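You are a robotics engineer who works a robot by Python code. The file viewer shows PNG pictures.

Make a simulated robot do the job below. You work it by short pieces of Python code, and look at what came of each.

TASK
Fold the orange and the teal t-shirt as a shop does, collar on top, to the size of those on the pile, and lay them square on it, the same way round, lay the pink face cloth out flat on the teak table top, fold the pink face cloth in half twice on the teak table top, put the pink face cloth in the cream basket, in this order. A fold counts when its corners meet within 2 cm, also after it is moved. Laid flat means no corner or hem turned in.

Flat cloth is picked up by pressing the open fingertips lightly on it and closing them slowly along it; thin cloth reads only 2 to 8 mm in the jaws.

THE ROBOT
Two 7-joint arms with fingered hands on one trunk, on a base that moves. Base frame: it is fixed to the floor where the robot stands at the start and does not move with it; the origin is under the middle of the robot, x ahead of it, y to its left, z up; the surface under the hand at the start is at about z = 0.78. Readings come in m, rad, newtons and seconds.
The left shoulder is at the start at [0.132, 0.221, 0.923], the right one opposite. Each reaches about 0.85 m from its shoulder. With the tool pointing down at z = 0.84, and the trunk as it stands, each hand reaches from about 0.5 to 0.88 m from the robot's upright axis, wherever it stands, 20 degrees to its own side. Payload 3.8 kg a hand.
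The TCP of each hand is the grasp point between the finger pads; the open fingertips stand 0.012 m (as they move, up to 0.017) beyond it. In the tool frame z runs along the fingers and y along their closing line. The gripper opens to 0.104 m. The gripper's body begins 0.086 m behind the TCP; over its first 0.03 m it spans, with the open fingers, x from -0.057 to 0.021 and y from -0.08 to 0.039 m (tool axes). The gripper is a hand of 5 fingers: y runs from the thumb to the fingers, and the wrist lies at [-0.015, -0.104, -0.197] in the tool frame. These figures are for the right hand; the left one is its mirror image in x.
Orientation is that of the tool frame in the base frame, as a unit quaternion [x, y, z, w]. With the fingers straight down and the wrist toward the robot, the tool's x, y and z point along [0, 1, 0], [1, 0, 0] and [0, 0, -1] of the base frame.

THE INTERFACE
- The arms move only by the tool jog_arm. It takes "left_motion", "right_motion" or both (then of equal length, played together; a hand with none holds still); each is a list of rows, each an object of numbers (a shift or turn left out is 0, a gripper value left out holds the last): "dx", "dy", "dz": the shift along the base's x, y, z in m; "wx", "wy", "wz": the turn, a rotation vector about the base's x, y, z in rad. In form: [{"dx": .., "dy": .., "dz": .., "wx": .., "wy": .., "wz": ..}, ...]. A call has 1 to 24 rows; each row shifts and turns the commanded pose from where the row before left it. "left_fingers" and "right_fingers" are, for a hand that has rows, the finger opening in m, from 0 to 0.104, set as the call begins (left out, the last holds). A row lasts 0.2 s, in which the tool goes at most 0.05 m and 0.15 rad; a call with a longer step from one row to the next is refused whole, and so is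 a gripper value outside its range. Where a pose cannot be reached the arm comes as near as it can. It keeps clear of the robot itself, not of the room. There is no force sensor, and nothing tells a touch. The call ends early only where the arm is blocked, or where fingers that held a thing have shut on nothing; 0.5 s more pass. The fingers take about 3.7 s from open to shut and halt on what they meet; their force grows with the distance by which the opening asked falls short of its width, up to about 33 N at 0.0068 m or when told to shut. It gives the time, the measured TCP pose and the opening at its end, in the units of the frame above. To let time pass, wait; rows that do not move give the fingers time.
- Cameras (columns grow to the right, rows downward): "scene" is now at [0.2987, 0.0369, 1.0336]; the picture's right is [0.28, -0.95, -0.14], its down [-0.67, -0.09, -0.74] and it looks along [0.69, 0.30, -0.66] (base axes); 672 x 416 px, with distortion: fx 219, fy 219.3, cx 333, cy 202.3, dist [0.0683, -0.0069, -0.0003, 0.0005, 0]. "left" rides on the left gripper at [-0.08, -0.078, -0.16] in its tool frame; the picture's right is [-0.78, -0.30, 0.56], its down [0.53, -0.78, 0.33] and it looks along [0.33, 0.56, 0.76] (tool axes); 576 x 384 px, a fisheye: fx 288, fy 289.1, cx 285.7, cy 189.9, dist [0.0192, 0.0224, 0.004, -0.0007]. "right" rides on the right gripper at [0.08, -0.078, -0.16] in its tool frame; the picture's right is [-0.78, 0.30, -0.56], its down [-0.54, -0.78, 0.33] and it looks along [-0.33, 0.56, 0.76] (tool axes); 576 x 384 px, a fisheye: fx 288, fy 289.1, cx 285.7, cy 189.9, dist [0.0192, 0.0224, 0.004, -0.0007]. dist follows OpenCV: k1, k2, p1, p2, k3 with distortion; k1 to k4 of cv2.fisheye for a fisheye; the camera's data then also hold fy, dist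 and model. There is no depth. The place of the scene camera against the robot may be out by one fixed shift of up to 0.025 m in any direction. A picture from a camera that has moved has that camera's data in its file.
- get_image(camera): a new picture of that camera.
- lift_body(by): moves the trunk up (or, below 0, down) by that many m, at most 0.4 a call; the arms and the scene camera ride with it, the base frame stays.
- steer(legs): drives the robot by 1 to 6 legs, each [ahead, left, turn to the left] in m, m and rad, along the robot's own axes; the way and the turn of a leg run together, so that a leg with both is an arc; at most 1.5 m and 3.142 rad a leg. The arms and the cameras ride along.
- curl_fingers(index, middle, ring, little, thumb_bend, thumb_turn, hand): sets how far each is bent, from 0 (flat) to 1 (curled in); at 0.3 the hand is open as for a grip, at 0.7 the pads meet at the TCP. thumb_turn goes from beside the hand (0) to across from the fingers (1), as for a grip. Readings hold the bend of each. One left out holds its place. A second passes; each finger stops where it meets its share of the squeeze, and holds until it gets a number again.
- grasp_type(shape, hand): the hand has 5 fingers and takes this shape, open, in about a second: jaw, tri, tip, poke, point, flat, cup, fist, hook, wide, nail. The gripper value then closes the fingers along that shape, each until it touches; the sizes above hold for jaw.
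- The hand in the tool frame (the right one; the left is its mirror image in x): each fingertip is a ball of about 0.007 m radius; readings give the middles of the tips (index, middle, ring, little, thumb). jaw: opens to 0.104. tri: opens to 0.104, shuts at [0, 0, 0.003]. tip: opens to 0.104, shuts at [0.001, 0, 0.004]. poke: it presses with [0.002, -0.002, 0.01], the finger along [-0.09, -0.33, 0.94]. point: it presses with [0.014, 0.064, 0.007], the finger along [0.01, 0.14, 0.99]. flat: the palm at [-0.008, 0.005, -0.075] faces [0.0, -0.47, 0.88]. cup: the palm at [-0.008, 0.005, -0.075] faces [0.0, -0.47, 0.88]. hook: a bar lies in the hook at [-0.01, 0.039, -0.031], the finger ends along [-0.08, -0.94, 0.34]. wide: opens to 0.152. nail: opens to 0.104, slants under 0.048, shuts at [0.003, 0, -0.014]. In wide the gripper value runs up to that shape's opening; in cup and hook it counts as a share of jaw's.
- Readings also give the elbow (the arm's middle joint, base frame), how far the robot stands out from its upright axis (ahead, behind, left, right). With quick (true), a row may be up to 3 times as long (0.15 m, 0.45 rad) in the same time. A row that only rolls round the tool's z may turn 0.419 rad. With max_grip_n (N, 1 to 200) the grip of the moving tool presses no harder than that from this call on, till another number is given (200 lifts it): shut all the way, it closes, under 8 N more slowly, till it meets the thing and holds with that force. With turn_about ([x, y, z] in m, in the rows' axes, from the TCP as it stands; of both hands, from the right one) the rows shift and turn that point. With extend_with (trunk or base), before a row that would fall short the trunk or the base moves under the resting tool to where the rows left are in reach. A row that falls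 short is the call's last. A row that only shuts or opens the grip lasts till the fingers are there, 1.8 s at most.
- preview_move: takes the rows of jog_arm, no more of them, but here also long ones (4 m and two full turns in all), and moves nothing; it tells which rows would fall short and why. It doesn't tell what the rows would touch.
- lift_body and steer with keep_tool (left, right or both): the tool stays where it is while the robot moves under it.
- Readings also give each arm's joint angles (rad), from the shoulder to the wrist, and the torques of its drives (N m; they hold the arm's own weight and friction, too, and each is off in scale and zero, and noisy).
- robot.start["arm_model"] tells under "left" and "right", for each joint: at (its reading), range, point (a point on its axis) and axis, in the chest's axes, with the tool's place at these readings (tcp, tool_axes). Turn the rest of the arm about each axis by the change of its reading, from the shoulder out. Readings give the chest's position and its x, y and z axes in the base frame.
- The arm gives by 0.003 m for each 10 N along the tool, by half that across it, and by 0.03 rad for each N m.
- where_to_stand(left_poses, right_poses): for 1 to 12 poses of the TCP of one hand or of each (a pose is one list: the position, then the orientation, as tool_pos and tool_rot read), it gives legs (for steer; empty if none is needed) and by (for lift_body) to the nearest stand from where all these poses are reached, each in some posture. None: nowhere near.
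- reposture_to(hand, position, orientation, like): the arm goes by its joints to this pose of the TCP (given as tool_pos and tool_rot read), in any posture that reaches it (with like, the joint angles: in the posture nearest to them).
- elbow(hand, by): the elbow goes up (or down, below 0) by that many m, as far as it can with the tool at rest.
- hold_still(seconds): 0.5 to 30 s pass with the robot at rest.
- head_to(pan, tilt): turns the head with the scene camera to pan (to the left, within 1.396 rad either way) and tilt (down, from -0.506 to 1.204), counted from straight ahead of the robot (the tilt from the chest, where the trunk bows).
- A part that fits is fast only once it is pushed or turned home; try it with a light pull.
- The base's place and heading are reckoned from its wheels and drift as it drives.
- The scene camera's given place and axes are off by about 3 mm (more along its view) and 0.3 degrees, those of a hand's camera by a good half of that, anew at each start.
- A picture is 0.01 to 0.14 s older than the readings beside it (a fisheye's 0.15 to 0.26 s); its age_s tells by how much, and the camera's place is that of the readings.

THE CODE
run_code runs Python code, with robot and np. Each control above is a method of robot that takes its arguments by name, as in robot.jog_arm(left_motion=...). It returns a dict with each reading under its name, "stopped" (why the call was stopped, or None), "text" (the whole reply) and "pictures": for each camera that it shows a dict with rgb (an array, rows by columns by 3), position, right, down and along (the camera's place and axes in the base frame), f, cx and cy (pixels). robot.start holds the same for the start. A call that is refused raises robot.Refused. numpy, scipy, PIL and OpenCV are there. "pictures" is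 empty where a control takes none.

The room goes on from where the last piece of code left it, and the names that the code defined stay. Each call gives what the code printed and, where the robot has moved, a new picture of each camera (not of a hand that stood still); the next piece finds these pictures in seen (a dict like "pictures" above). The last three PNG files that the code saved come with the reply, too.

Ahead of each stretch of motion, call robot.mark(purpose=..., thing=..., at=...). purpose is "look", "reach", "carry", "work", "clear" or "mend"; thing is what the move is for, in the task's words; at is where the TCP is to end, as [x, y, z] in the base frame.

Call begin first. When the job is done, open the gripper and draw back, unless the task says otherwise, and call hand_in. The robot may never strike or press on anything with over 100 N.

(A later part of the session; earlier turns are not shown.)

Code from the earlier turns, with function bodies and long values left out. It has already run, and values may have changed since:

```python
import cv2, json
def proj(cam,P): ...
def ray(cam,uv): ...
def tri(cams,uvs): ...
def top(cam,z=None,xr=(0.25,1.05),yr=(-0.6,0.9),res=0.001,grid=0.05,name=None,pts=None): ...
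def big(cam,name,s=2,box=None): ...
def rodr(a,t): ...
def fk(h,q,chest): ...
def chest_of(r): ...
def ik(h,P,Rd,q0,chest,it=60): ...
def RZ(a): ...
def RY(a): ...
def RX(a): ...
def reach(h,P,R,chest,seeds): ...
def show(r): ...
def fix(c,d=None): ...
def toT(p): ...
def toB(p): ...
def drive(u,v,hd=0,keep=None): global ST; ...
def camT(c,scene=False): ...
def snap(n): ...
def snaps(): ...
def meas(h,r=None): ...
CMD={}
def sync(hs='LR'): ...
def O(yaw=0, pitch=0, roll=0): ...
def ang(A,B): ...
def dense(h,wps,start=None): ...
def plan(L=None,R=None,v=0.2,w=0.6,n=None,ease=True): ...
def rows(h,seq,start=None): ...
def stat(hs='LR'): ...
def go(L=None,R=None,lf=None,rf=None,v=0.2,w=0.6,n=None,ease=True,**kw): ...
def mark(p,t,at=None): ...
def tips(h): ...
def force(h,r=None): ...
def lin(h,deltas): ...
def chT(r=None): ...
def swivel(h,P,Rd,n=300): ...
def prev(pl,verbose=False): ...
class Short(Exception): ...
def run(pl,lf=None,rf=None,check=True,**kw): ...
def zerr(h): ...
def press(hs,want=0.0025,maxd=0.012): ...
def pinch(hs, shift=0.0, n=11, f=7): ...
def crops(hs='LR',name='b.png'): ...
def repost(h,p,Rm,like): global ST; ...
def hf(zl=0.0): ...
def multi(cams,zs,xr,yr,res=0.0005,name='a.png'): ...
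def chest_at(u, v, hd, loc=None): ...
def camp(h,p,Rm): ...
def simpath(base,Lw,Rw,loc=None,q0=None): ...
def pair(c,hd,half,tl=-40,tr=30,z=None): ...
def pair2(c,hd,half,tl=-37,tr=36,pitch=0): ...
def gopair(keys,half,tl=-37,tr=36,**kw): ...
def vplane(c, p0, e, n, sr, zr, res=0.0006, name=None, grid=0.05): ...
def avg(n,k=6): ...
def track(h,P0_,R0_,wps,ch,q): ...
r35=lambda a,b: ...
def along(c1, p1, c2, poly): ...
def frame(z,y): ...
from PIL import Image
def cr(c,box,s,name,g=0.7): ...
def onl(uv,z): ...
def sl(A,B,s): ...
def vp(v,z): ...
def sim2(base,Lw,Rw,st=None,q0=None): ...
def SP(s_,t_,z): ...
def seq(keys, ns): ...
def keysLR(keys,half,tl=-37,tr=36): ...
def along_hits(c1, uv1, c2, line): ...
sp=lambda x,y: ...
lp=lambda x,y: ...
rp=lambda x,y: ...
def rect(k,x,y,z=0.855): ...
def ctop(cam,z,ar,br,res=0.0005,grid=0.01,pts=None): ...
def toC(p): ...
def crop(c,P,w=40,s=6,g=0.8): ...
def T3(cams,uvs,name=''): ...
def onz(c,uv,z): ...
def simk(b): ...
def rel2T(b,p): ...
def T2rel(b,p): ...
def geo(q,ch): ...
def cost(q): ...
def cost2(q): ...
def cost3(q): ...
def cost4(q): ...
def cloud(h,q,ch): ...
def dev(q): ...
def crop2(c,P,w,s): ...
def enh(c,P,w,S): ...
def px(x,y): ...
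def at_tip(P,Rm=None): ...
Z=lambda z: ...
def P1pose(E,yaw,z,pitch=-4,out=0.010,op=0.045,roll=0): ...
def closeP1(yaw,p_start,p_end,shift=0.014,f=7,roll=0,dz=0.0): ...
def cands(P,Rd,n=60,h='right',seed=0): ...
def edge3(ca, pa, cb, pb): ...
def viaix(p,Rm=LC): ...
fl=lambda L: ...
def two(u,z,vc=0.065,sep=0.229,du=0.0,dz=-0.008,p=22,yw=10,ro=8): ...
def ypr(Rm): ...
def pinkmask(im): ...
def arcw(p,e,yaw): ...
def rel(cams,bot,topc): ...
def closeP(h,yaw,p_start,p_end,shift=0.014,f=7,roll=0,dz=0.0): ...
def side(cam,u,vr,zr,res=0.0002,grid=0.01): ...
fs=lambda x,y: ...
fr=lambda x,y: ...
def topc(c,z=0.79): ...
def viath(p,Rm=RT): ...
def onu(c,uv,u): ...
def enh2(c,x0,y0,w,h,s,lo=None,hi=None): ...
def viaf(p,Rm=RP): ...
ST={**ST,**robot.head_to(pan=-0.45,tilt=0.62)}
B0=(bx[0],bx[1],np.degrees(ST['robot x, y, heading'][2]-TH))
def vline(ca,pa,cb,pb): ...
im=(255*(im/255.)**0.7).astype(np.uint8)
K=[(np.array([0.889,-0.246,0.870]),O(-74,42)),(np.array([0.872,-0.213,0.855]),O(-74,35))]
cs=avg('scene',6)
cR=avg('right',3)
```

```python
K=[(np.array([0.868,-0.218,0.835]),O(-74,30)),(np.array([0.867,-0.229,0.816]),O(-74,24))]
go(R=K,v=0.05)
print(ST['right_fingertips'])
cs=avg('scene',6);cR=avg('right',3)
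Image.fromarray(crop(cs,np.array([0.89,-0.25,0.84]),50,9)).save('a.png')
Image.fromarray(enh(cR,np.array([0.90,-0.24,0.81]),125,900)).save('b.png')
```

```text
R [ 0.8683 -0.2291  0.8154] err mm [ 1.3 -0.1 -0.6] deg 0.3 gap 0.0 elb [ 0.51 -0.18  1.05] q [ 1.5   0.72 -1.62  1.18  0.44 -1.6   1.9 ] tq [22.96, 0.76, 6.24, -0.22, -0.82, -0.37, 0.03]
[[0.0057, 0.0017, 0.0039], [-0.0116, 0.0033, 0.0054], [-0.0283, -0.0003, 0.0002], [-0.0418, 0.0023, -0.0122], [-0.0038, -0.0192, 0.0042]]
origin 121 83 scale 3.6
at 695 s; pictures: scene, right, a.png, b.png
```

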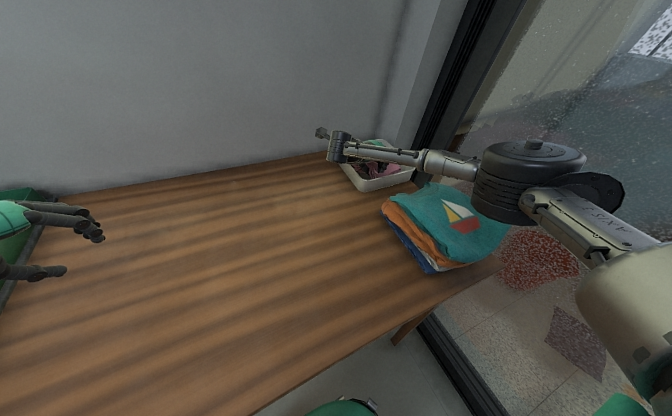

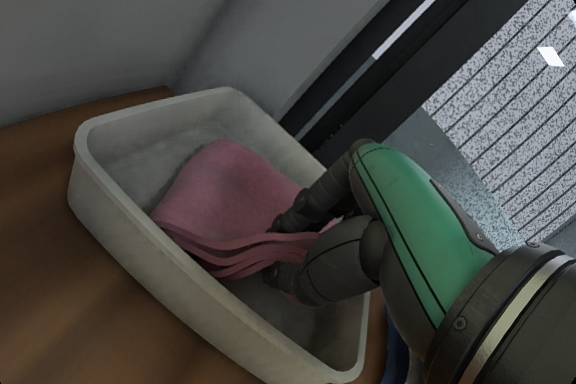

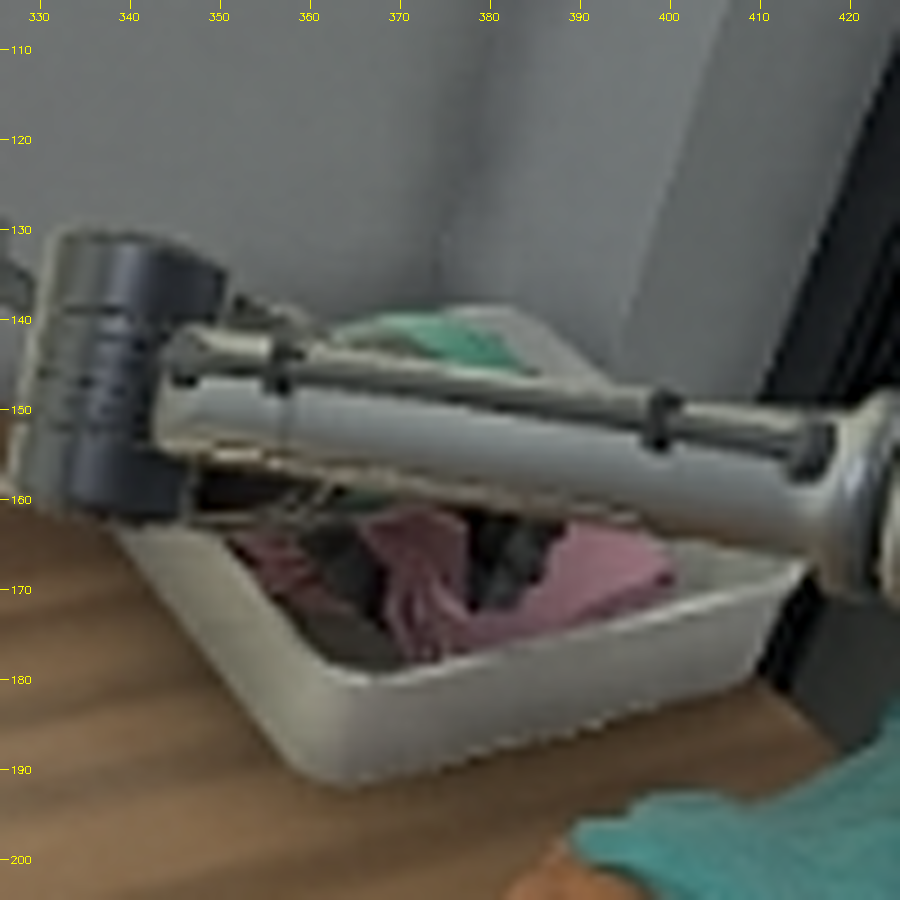

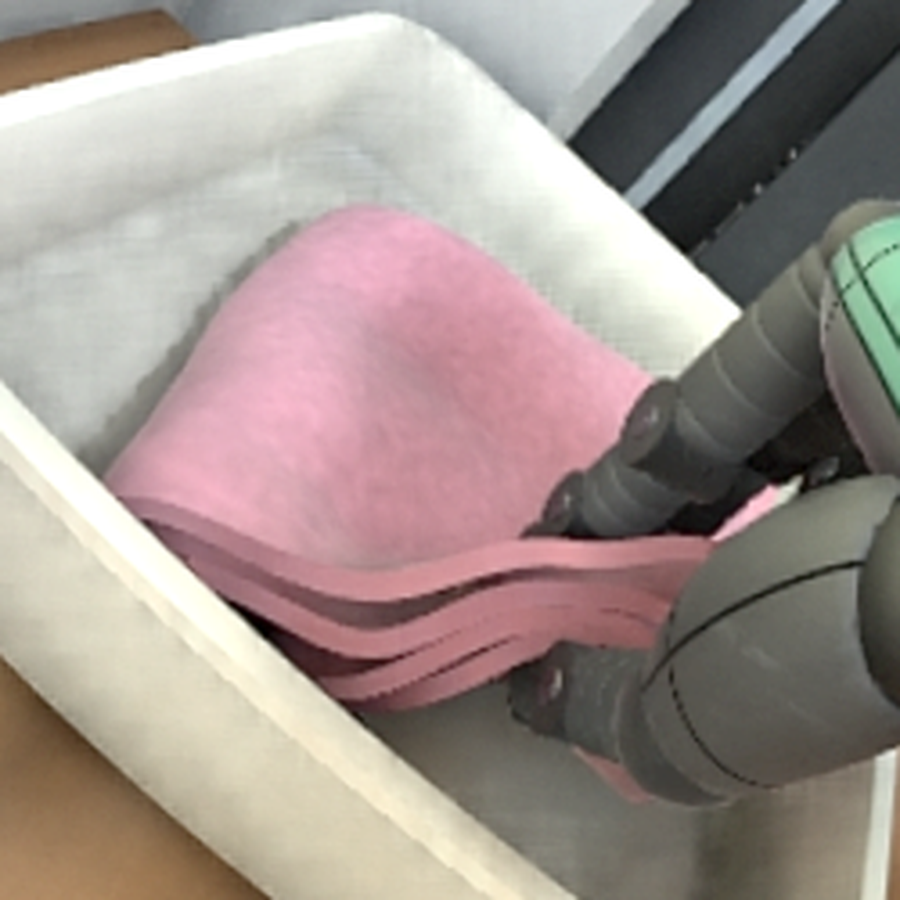

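```python
mark('clear','pink face cloth',[0.84,-0.17,0.93])
p0=CMD['R'][0].copy()
keys=[(p0+Z(0.0005),O(-74,24)),(np.array([0.8645,-0.219,0.819]),O(-74,18)),(np.array([0.8595,-0.203,0.833]),O(-74,12)),(np.array([0.855,-0.192,0.865]),O(-74,10))]
pl=seq({'R':keys},[3,3,4,3])
sv=dict(CMD);CMD['R']=pl['R'][-1]
p2=plan(R=[(np.array([0.835,-0.175,0.925]),O(-62,6))],v=0.1)
CMD.update(sv)
run({'R':pl['R']+p2['R']},rf=0.03)
robot.hold_still(seconds=1.0)
cs=avg('scene',10);cR=avg('right',6)
Image.fromarray(crop(cs,np.array([0.89,-0.25,0.81]),45,10)).save('a.png')
Image.fromarray(enh(cR,np.array([0.88,-0.24,0.79]),90,900)).save('b.png')
Image.fromarray(top(cR,0.792,(0.78,1.02),(-0.37,-0.13),0.0003,0.02)).save('c.png')
```

```text
R [ 0.8355 -0.1754  0.9249] err mm [ 0.5 -0.4 -0.1] deg 0.3 gap 0.0301 elb [ 0.48 -0.23  1.09] q [ 1.65  0.95 -1.42  1.55  0.76 -1.68  1.6 ] tq [21.07, 0.31, 7.64, 0.33, -0.74, 0.09, 0.02]
origin 135 124 scale 5.0
at 700 s; pictures: scene, right, a.png, b.png, c.png
```

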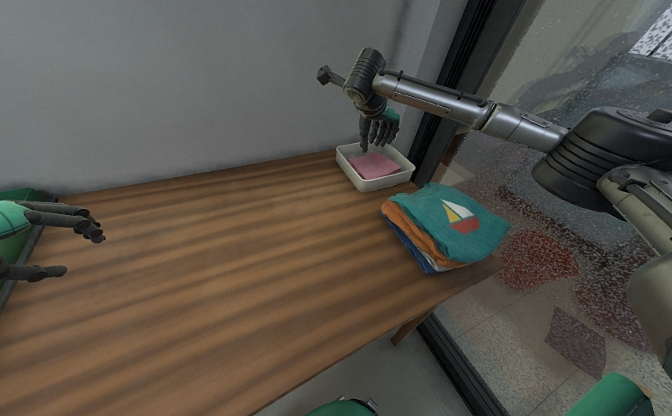

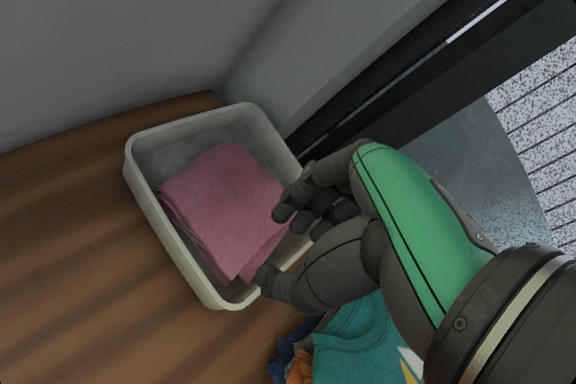

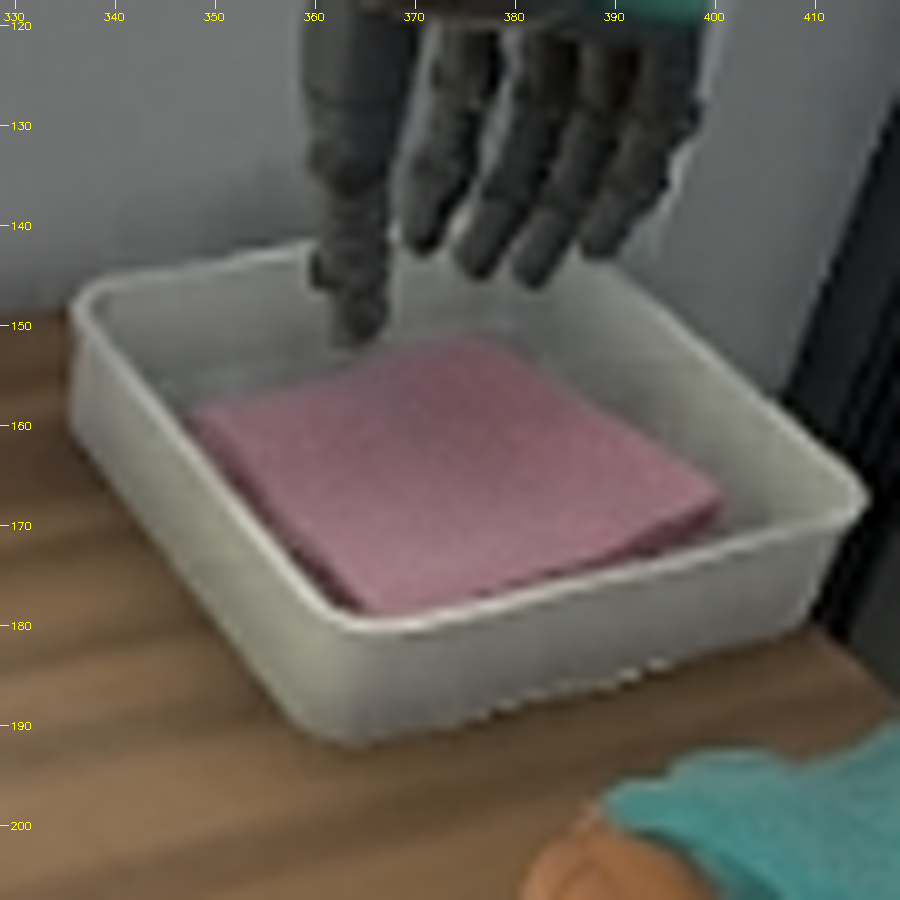

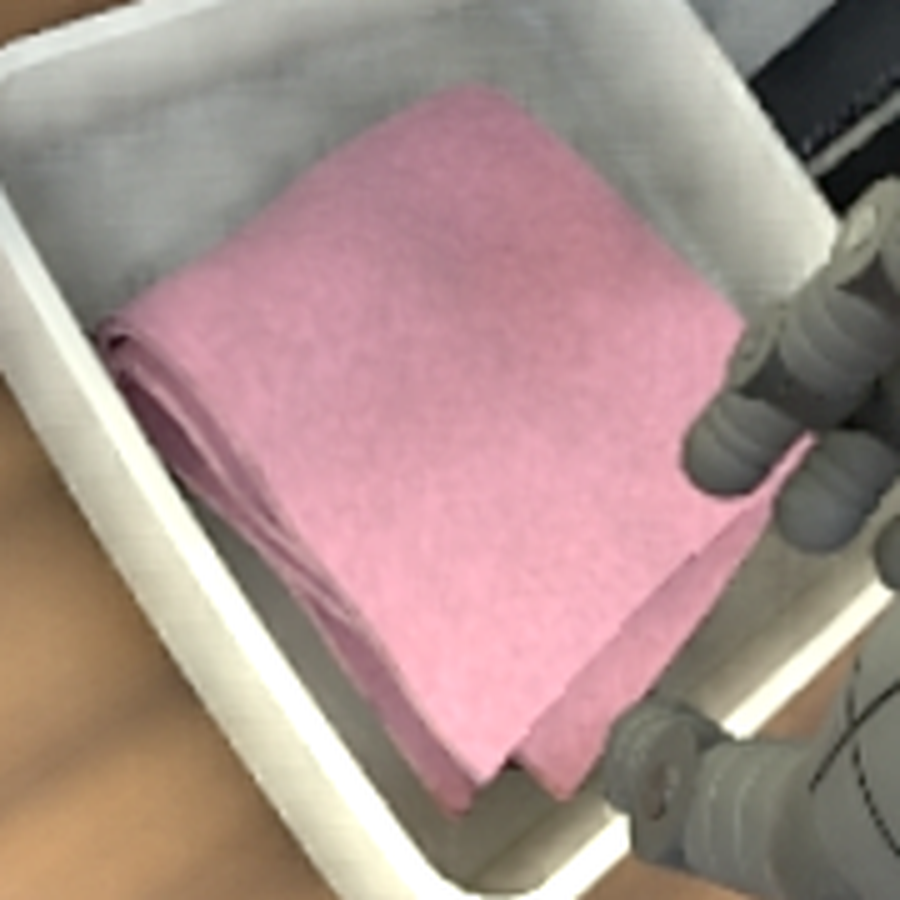

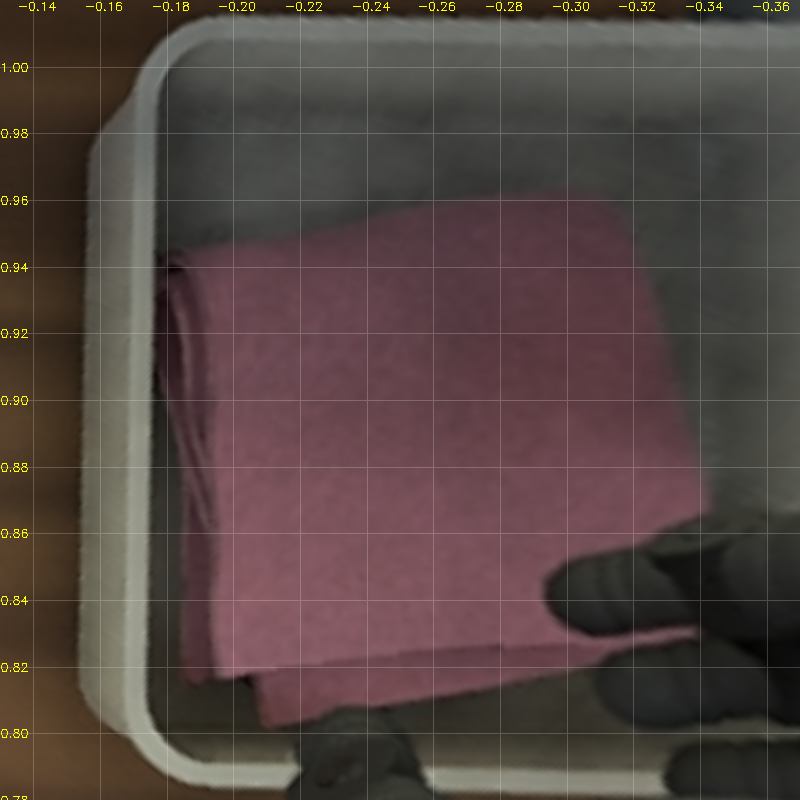

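```python
cA=cR;sA=cs
def camat(p,Rm,c=cR,h='R',ref=None):
    p0,R0_=ref or meas(h);T=Rm@R0_.T;o=dict(c)
    o['position']=p+T@(c['position']-p0)
    for k in ('right','down','along'): o[k]=T@c[k]
    return o
Q=np.array([0.81,-0.198,0.795])
for p,R_ in [((0.862,-0.25,0.86),O(-62,0)),((0.862,-0.25,0.86),O(-62,-10)),((0.862,-0.25,0.86),O(-30,-5)),((0.862,-0.25,0.85),O(0,0)),((0.862,-0.25,0.85),O(-15,0)),((0.862,-0.25,0.807),O(-15,0)),((0.862,-0.215,0.807),O(-15,0))]:
    c=camat(np.array(p),R_);print(p,ypr(R_),c['position'].round(3),proj(c,Q).round(0))
Image.fromarray(np.hstack([crop(cA,Q,24,15,0.7),enh2(cA,205,245,48,48,15)])).save('a.png')
print(cA['position'].round(3))
```

```text
(0.862, -0.25, 0.86) [-62.  -0.   0.] [ 0.897 -0.144  1.02 ] [231. 344.]
(0.862, -0.25, 0.86) [-62. -10.   0.] [ 0.91  -0.17   1.031] [231. 329.]
(0.862, -0.25, 0.86) [-30.  -5.   0.] [ 0.848 -0.149  1.026] [187. 318.]
(0.862, -0.25, 0.85) [ 0. -0.  0.] [ 0.785 -0.17   1.01 ] [160. 283.]
(0.862, -0.25, 0.85) [-15.  -0.   0.] [ 0.808 -0.153  1.01 ] [172. 307.]
(0.862, -0.25, 0.807) [-15.  -0.   0.] [ 0.808 -0.153  0.967] [187. 310.]
(0.862, -0.215, 0.807) [-15.  -0.   0.] [ 0.808 -0.118  0.967] [240. 318.]
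[ 0.862 -0.055  1.075]
at 700 s; pictures: a.png
```

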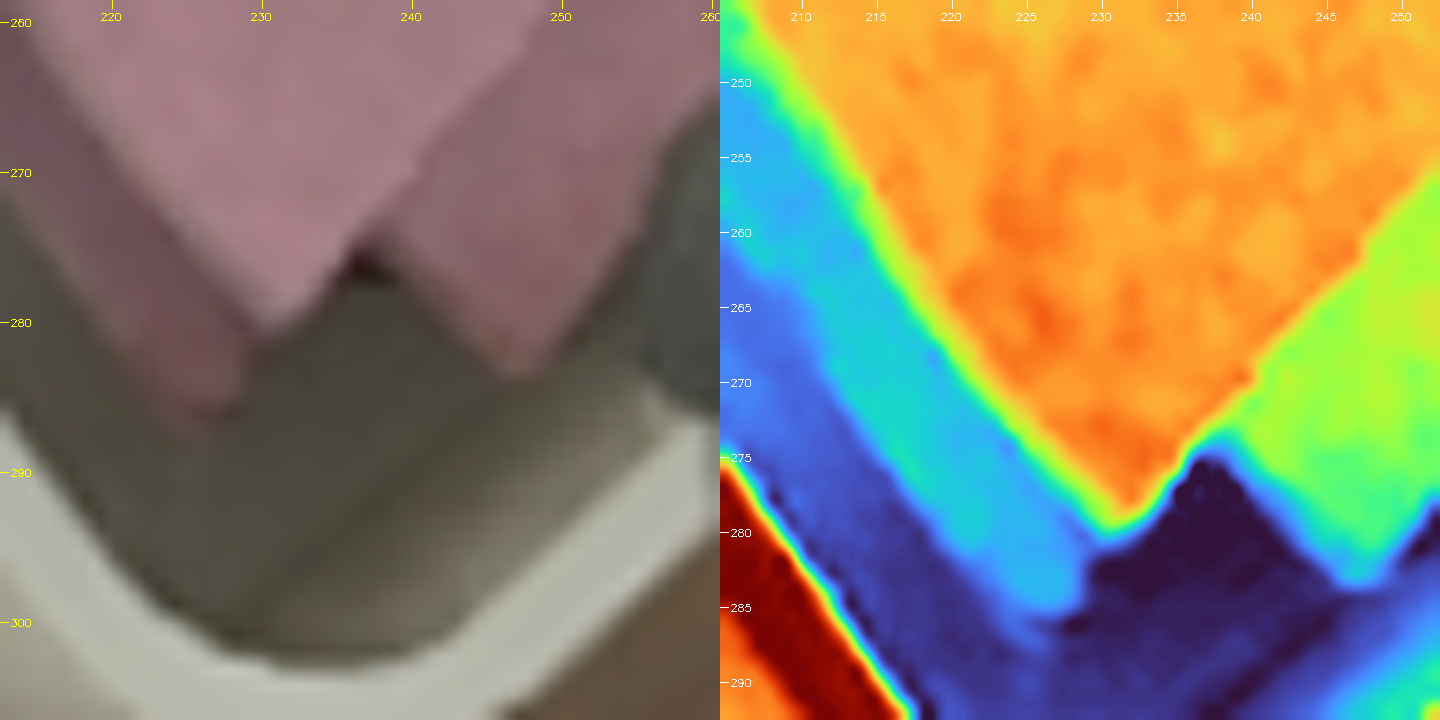

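```python
import inspect
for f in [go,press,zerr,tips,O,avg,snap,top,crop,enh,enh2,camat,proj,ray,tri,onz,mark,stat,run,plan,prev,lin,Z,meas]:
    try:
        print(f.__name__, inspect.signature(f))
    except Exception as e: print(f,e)
stat()
print(tips('right') if True else '')
```

```text
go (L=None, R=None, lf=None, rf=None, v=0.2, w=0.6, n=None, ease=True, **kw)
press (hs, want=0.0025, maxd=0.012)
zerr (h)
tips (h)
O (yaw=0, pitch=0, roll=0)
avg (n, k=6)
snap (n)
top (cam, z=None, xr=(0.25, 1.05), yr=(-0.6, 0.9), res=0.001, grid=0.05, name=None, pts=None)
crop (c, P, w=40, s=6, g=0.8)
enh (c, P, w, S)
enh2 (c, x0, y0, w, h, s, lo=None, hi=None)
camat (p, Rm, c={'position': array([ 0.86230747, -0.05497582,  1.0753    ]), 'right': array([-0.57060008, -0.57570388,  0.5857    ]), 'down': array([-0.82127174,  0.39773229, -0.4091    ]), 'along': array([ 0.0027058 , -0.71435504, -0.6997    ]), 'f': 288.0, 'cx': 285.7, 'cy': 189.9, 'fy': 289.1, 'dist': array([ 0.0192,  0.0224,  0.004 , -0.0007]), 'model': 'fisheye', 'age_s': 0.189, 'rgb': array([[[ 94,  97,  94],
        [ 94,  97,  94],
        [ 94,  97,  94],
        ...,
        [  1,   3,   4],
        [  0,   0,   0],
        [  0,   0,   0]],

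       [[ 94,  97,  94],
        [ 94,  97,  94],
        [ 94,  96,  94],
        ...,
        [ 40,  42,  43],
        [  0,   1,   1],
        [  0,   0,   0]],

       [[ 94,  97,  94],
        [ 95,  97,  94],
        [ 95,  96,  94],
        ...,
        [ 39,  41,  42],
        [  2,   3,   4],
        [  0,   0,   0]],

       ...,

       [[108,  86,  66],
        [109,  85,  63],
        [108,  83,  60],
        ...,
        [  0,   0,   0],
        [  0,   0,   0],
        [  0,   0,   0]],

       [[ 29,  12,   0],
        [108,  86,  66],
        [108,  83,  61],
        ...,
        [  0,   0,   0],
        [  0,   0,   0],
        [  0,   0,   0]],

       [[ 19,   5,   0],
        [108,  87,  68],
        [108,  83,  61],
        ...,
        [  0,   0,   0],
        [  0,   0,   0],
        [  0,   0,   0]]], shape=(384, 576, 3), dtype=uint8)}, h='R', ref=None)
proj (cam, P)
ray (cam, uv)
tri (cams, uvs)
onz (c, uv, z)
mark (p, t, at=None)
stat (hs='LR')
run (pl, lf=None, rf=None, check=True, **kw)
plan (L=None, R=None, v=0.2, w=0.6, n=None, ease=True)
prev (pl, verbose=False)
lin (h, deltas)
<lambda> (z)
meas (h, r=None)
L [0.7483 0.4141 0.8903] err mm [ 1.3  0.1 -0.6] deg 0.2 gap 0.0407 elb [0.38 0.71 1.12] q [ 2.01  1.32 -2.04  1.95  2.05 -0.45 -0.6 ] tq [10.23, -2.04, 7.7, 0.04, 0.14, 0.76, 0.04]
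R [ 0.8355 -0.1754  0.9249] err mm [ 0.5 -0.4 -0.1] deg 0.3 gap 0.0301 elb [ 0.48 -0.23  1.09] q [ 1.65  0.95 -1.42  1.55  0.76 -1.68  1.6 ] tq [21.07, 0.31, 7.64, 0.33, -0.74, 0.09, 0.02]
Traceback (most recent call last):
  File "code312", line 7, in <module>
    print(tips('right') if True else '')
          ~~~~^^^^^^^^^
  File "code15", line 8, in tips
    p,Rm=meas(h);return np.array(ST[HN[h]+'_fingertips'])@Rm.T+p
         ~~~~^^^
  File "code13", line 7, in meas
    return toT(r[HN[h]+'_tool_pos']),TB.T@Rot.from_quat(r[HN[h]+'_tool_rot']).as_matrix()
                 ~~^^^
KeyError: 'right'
at 700 s; pictures: none, as the robot has not moved
```

```python
print(np.round(tips('R'),4))
cB=avg('right',6); sB=avg('scene',6)
from PIL import Image
import os
print(os.getcwd())
Image.fromarray(np.clip(cB['rgb'],0,255).astype(np.uint8)).resize((1152,768),Image.LANCZOS).save('r_now.png')
Image.fromarray(np.clip(sB['rgb'],0,255).astype(np.uint8)).resize((1344,832),Image.LANCZOS).save('s_now.png')
r=enh2(cB,190,230,120,90,9)
print(type(r))
```

```text
[[ 0.8515 -0.1919  0.9235]
 [ 0.8366 -0.2002  0.9238]
 [ 0.8232 -0.2081  0.9272]
 [ 0.8085 -0.2158  0.9391]
 [ 0.8257 -0.1555  0.9198]]
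/workdir/runs/start0
<class 'numpy.ndarray'>
at 700 s; pictures: r_now.png, s_now.png
```

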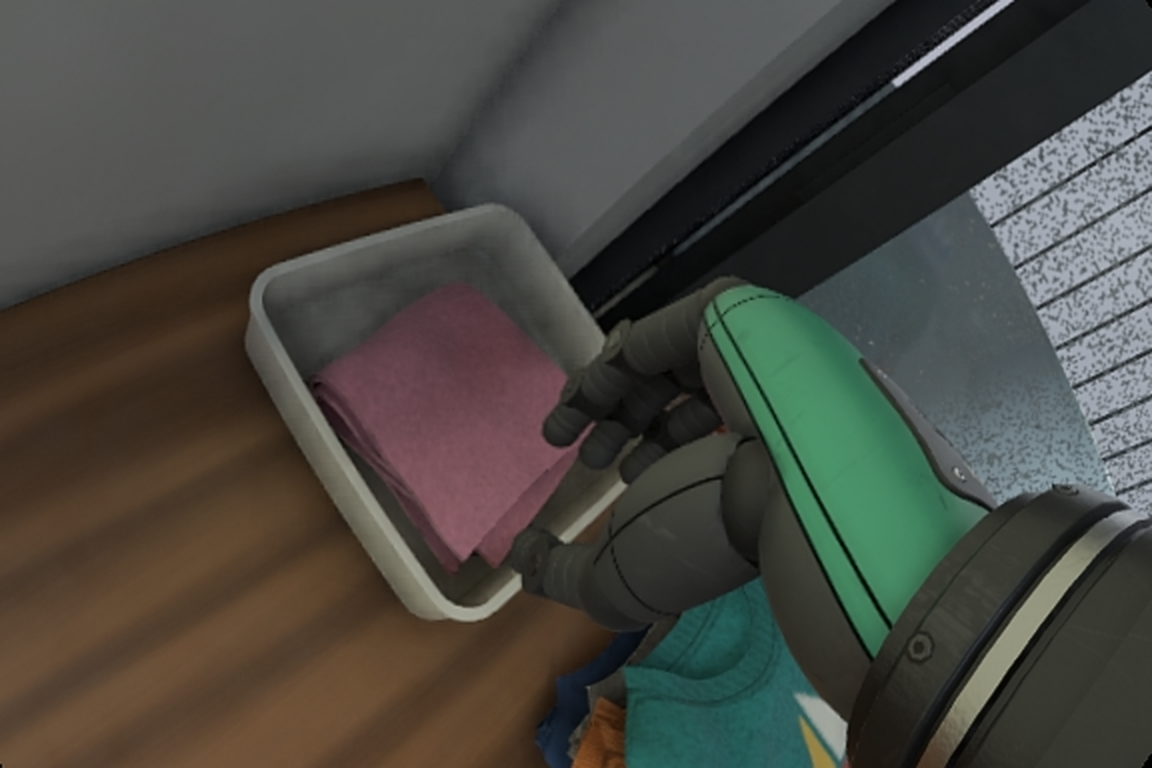

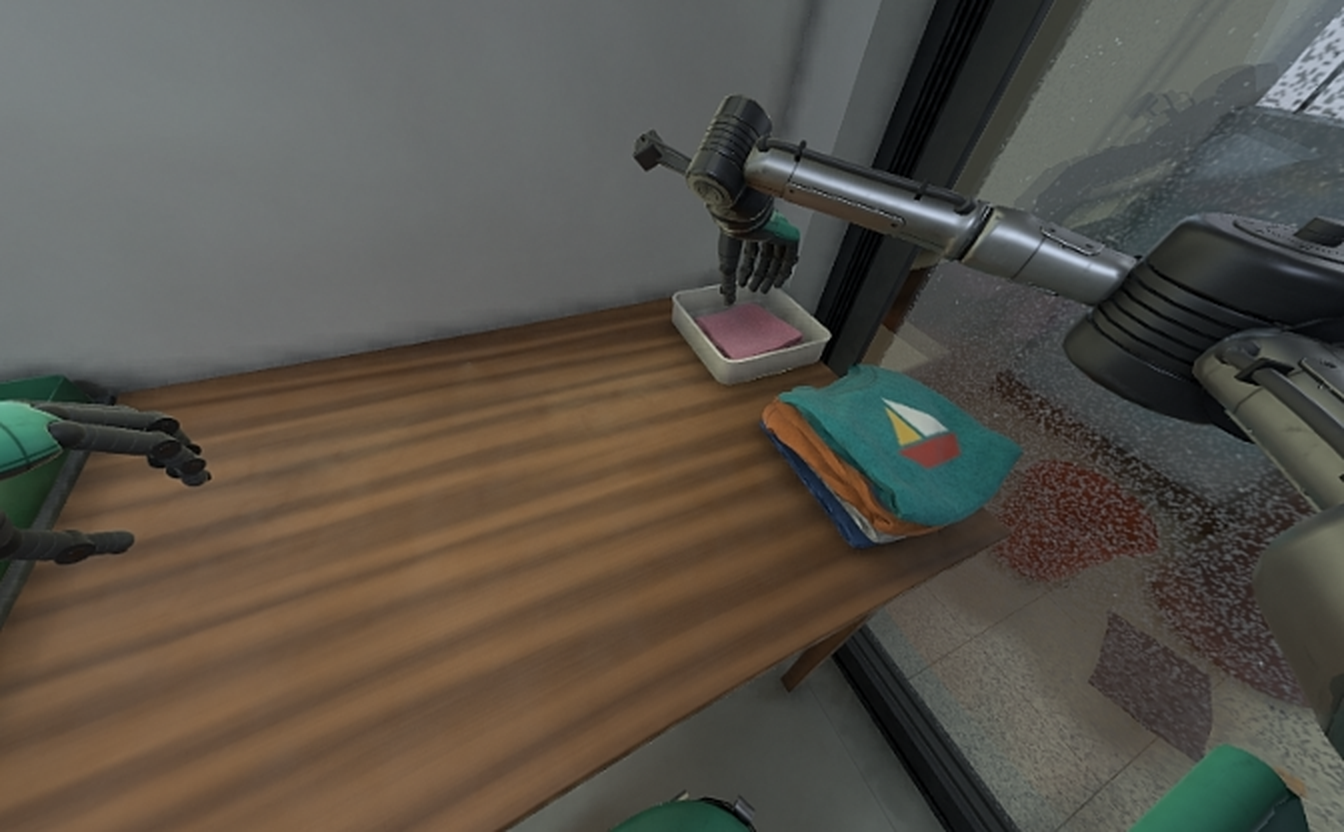

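```python
Image.fromarray(enh2(cB,190,230,100,80,11)).save('a1.png')
Image.fromarray(enh2(cB,140,130,180,170,6)).save('a2.png')
t=top(cB,z=0.797,xr=(0.76,1.02),yr=(-0.38,-0.12),res=0.0003,grid=0.02,name='a3.png')
```

```text
at 700 s; pictures: a1.png, a2.png, a3.png
```

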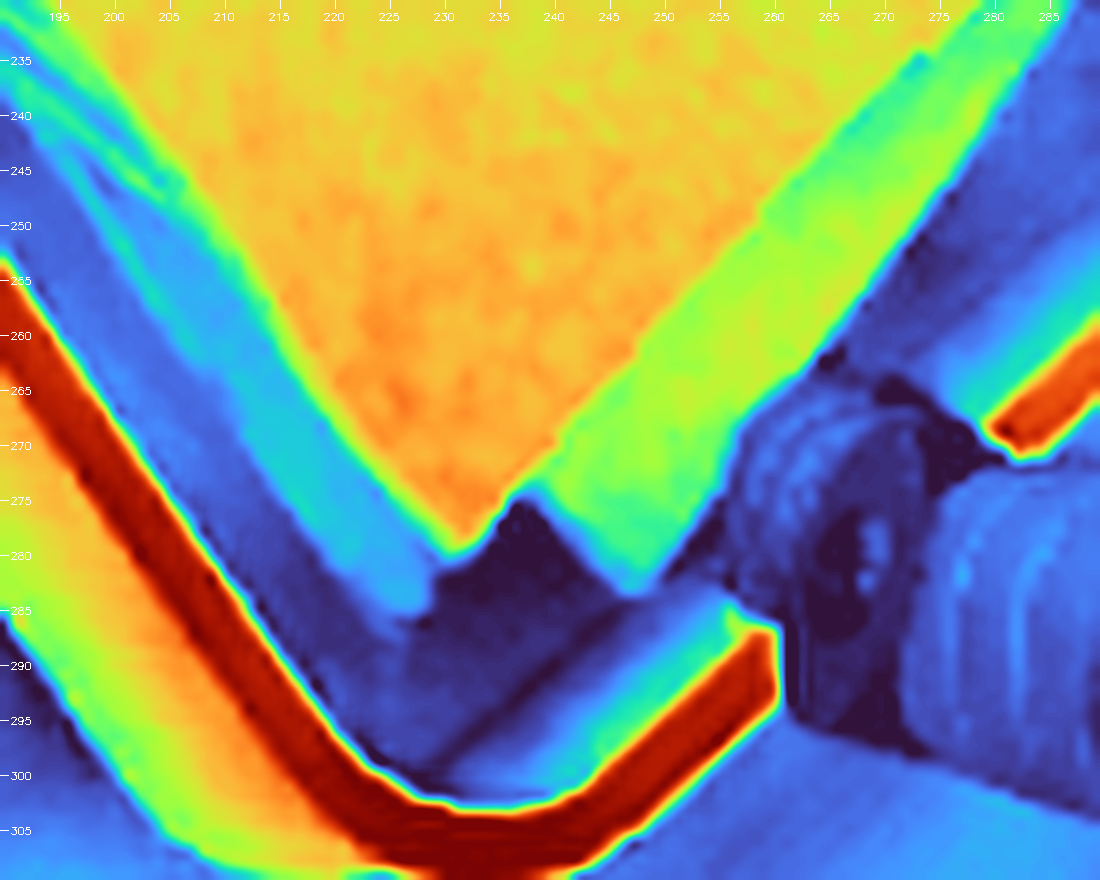

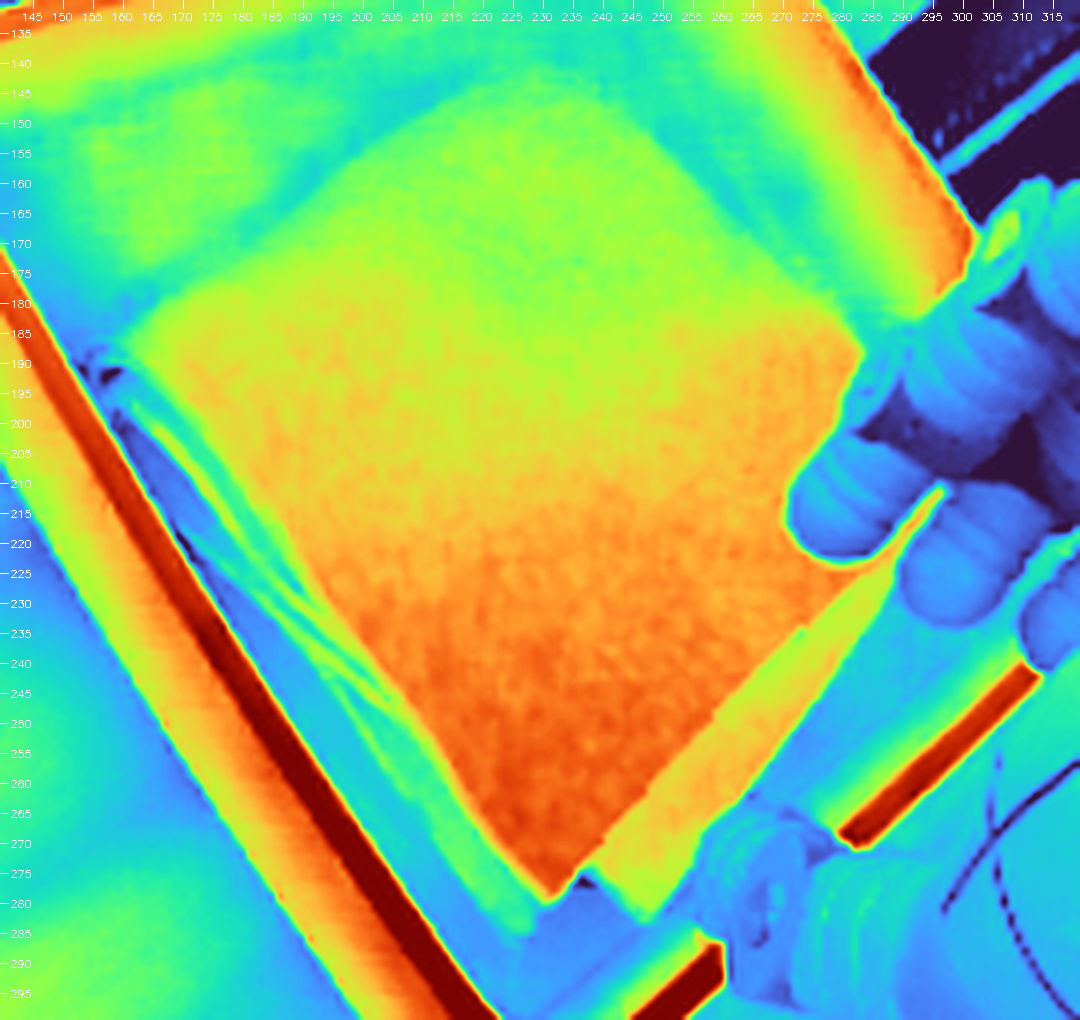

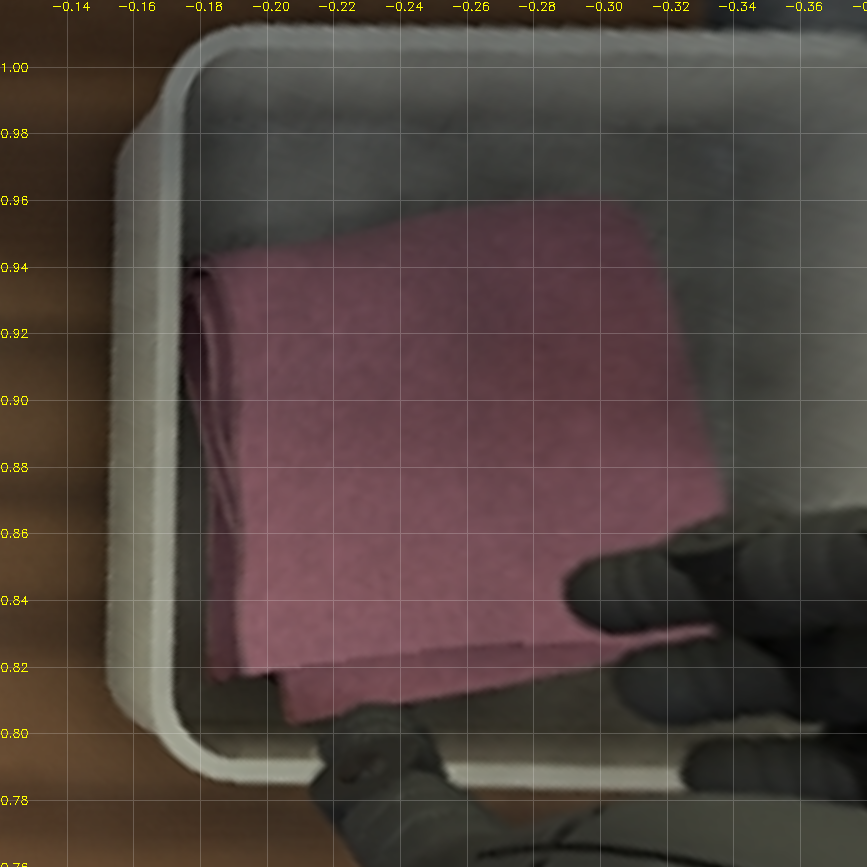

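```python
pl=plan(R=[(np.array([0.875,-0.255,0.865]),O(-10,0))],v=0.15,w=0.6)
print(prev(pl,True))
print({k:ST[k] for k in ST if 'chest' in k or 'elbow' in k})
```

```text
every row is in reach
True
{'left_elbow': [0.256, 0.7609, 1.121], 'right_elbow': [0.507, -0.1479, 1.0931], 'chest position': [0.2037, 0.2476, 1.1161], 'chest axes': [[0.969, 0.1648, -0.1842], [-0.1677, 0.9858, 0.0], [0.1816, 0.0309, 0.9829]]}
at 700 s; pictures: scene
```

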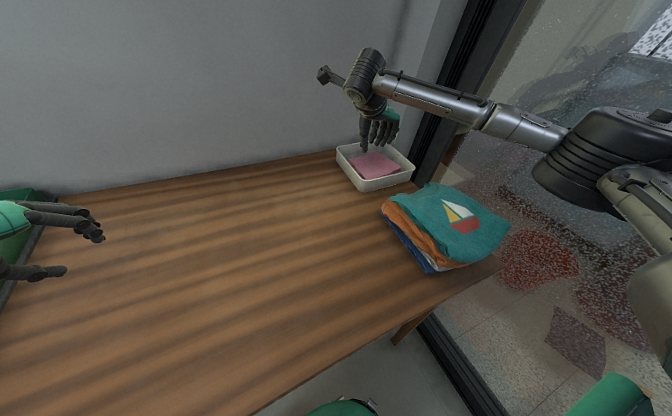

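```python
print(B0)
sim2(B0,None,[(np.array([0.875,-0.255,0.865]),O(-10,0)),(np.array([0.85,-0.235,0.807]),O(0,0)),(np.array([0.877,-0.235,0.807]),O(8,0)),(np.array([0.85,-0.228,0.805]),O(8,11)),(np.array([0.88,-0.21,0.835]),O(14,0))])
```

```text
(np.float64(0.2208438804688914), np.float64(0.20777988463622274), np.float64(0.3121698557632419))
R 0 e0.000 m1.10(j6) elb [ 0.44 -0.26  1.08] wr [ 0.77 -0.25  1.06] q [ 1.54  1.09 -1.39  1.19  1.27 -0.91  0.35]
R 1 e0.000 m1.15(j3) elb [ 0.42 -0.26  1.07] wr [ 0.75 -0.25  1.  ] q [ 1.42  1.15 -1.41  1.28  1.36 -0.75  0.2 ]
R 2 e0.000 m1.03(j4) elb [ 0.45 -0.24  1.06] wr [ 0.78 -0.26  1.  ] q [ 1.42  1.02 -1.36  1.06  1.55 -0.78 -0.15]
R 3 e0.000 m1.13(j4) elb [ 0.39 -0.28  1.06] wr [ 0.71 -0.26  0.98] q [ 1.31  1.24 -1.38  1.38  1.47 -0.49  0.  ]
R 4 e0.000 m1.06(j4) elb [ 0.45 -0.24  1.06] wr [ 0.78 -0.25  1.03] q [ 1.47  1.01 -1.34  1.1   1.58 -0.85 -0.23]
at 700 s; pictures: none, as the robot has not moved
```

```python
mark('mend','pink face cloth',np.array([0.875,-0.25,0.862]))
go(R=[(np.array([0.875,-0.25,0.862]),O(-10,0))],rf=0.014,v=0.15,w=0.6)
stat('R')
cC=avg('right',8)
print(cC['position'])
Image.fromarray(np.clip(cC['rgb'],0,255).astype(np.uint8)).resize((1152,768),Image.LANCZOS).save('r_now.png')
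px=proj(cC,np.array([0.812,-0.2,0.795]));print(px)
px=np.ravel(px)
Image.fromarray(enh2(cC,int(px[0])-50,int(px[1])-45,100,80,11)).save('a1.png')
t=top(cC,z=0.797,xr=(0.76,0.98),yr=(-0.34,-0.12),res=0.00025,grid=0.02,name='a3.png')
```

```text
R [ 0.876  -0.2503  0.8616] err mm [ 1.  -0.3 -0.4] deg 0.3 gap 0.0151 elb [ 0.44 -0.25  1.08] q [ 1.52  1.08 -1.37  1.2   1.26 -0.91  0.36] tq [19.86, 1.21, 7.49, -0.04, -0.27, 0.95, 0.05]
R [ 0.876  -0.2503  0.8616] err mm [ 1.  -0.3 -0.4] deg 0.3 gap 0.0151 elb [ 0.44 -0.25  1.08] q [ 1.52  1.08 -1.37  1.2   1.26 -0.91  0.36] tq [19.86, 1.21, 7.49, -0.04, -0.27, 0.95, 0.05]
[ 0.81331365 -0.15875855  1.0216    ]
[162.08227699 315.11474518]
at 703 s; pictures: scene, right, r_now.png, a1.png, a3.png
```

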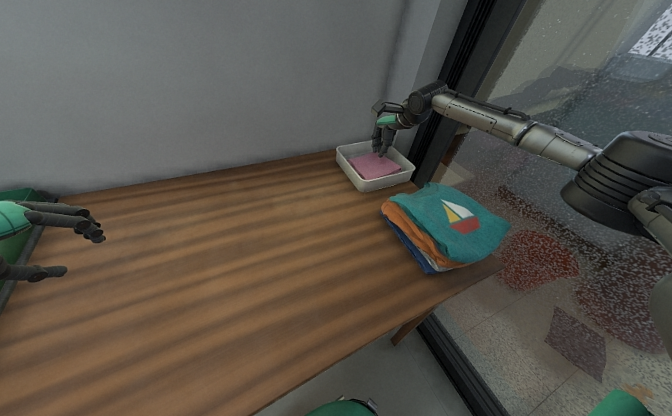

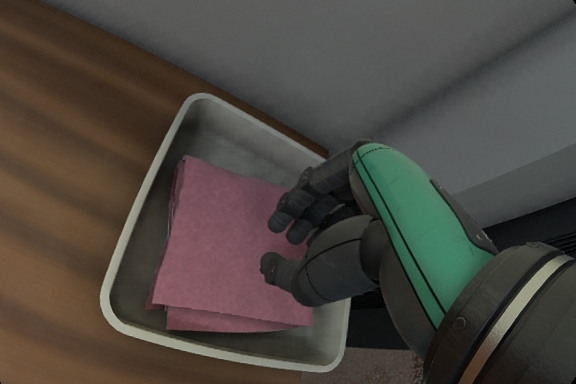

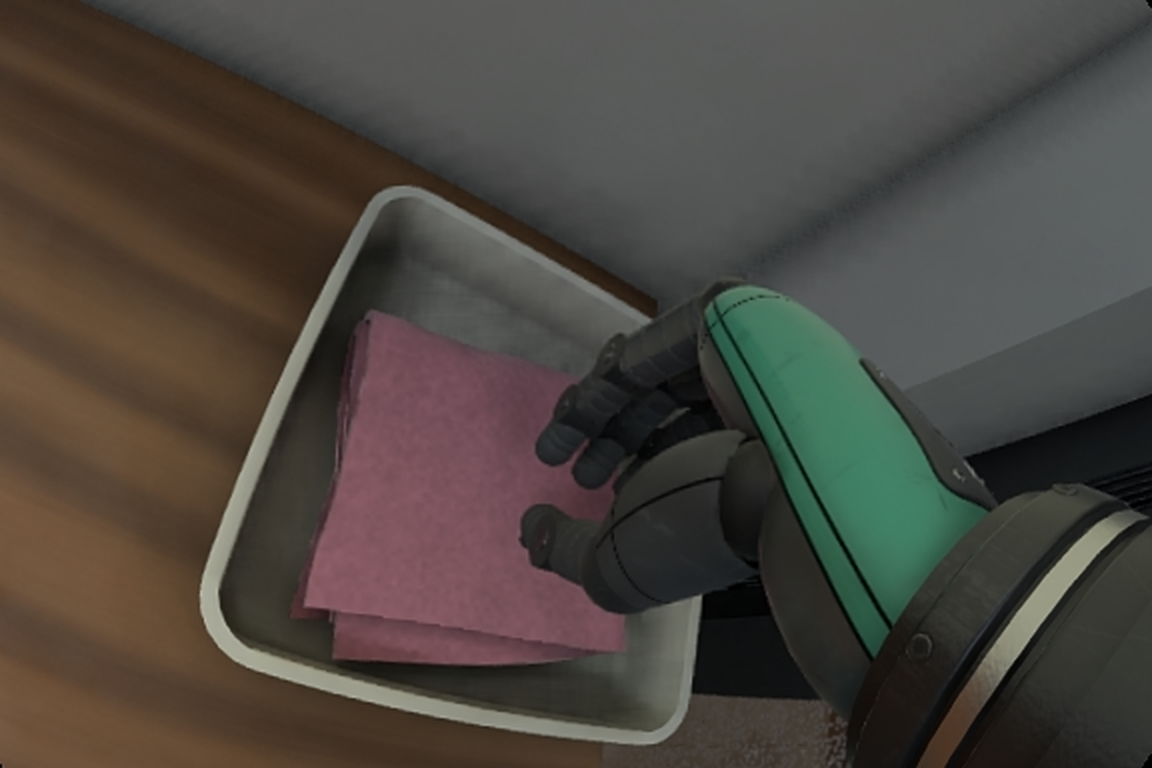

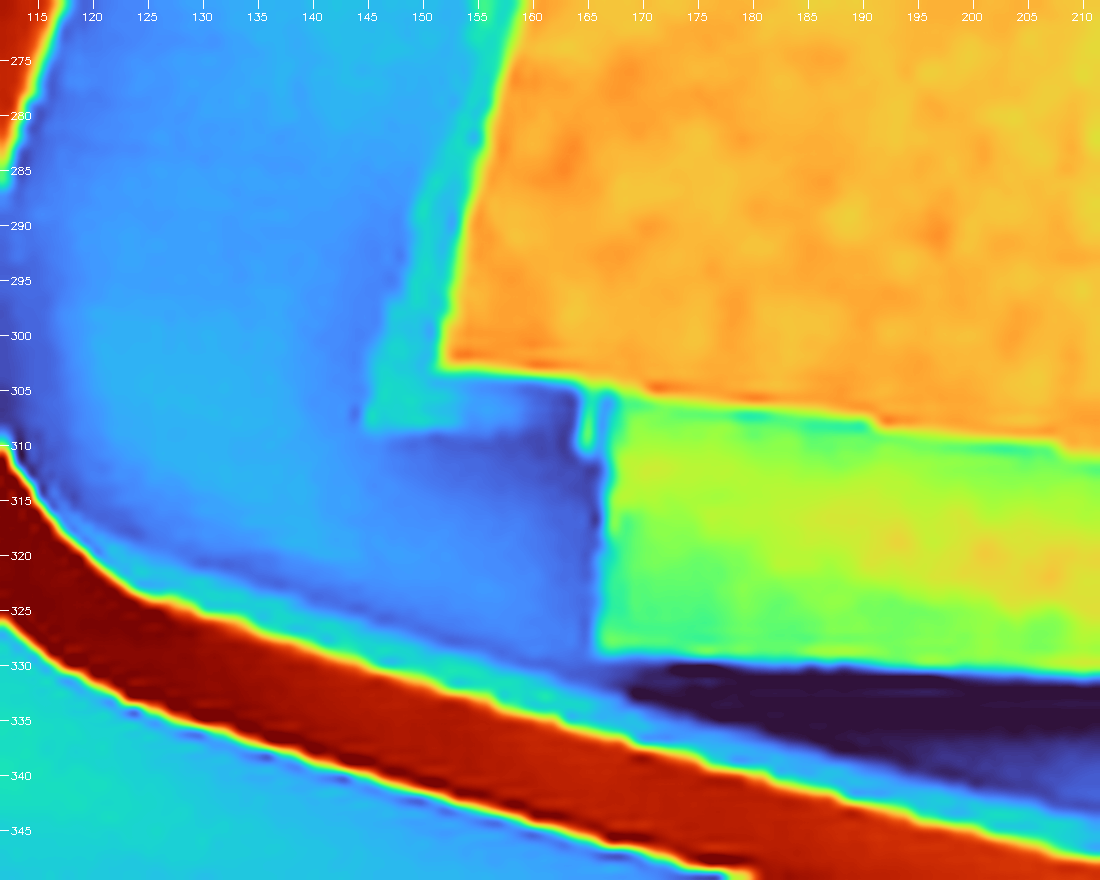

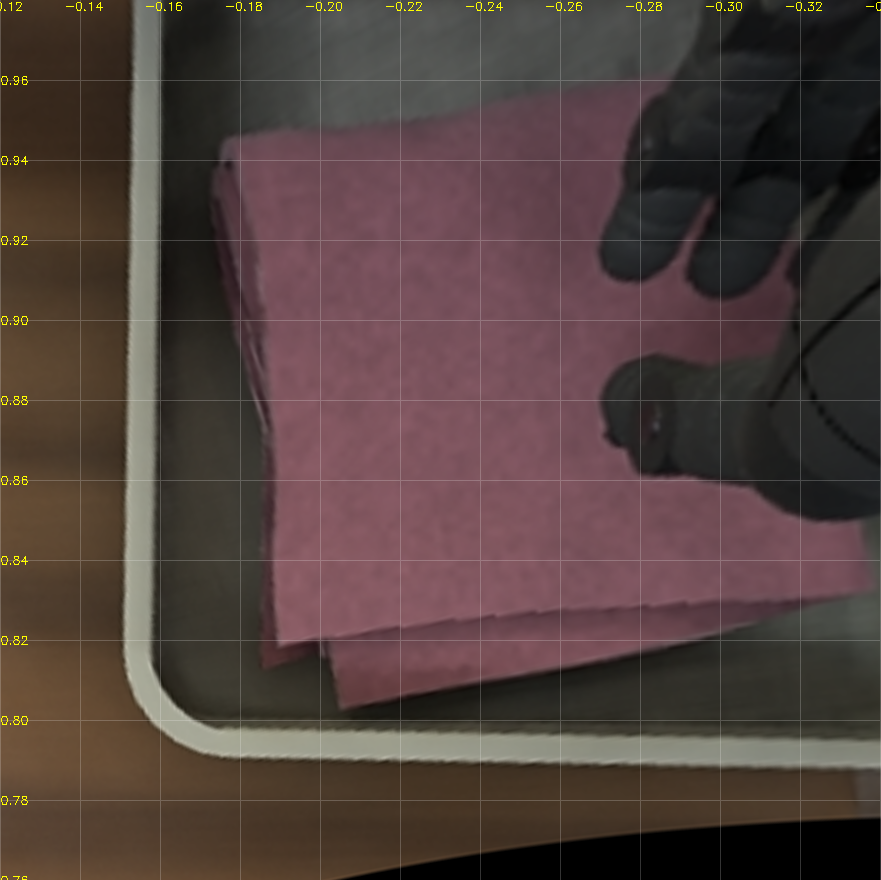

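```python
pA={'L1':(227.0,286.3),'L4':(231.3,280.0),'L3':(247,283.7)}
pC={'L1':(144.3,308.8),'L4':(151.0,303.2),'L3':(165.3,329.3),'L2':(164.2,311.3)}
Pc={}
for k in pA:
    r=tri([cB,cC],[pA[k],pC[k]]);print(k,r)
    Pc[k]=np.array(r[0] if isinstance(r,tuple) else r)
Pc['L2']=np.ravel(onz(cC,pC['L2'],0.793));print(Pc['L2'])
import itertools
for a,b in itertools.combinations(sorted(Pc),2):
    d=Pc[a]-Pc[b];print(a,b,'plan %.1f 3D %.1f'%(1000*np.linalg.norm(d[:2]),1000*np.linalg.norm(d)))
```

```text
L1 (array([ 0.81367107, -0.18667299,  0.79196315]), [0.0011, 0.0011])
L4 (array([ 0.81859717, -0.18832062,  0.80646377]), [0.0007, 0.0007])
L3 (array([ 0.80318831, -0.20448833,  0.79944271]), [0.0008, 0.0008])
[ 0.81526933 -0.20120126  0.793     ]
L1 L2 plan 14.6 3D 14.7
L1 L3 plan 20.7 3D 22.0
L1 L4 plan 5.2 3D 15.4
L2 L3 plan 12.5 3D 14.1
L2 L4 plan 13.3 3D 18.9
L3 L4 plan 22.3 3D 23.4
at 703 s; pictures: none, as the robot has not moved
```

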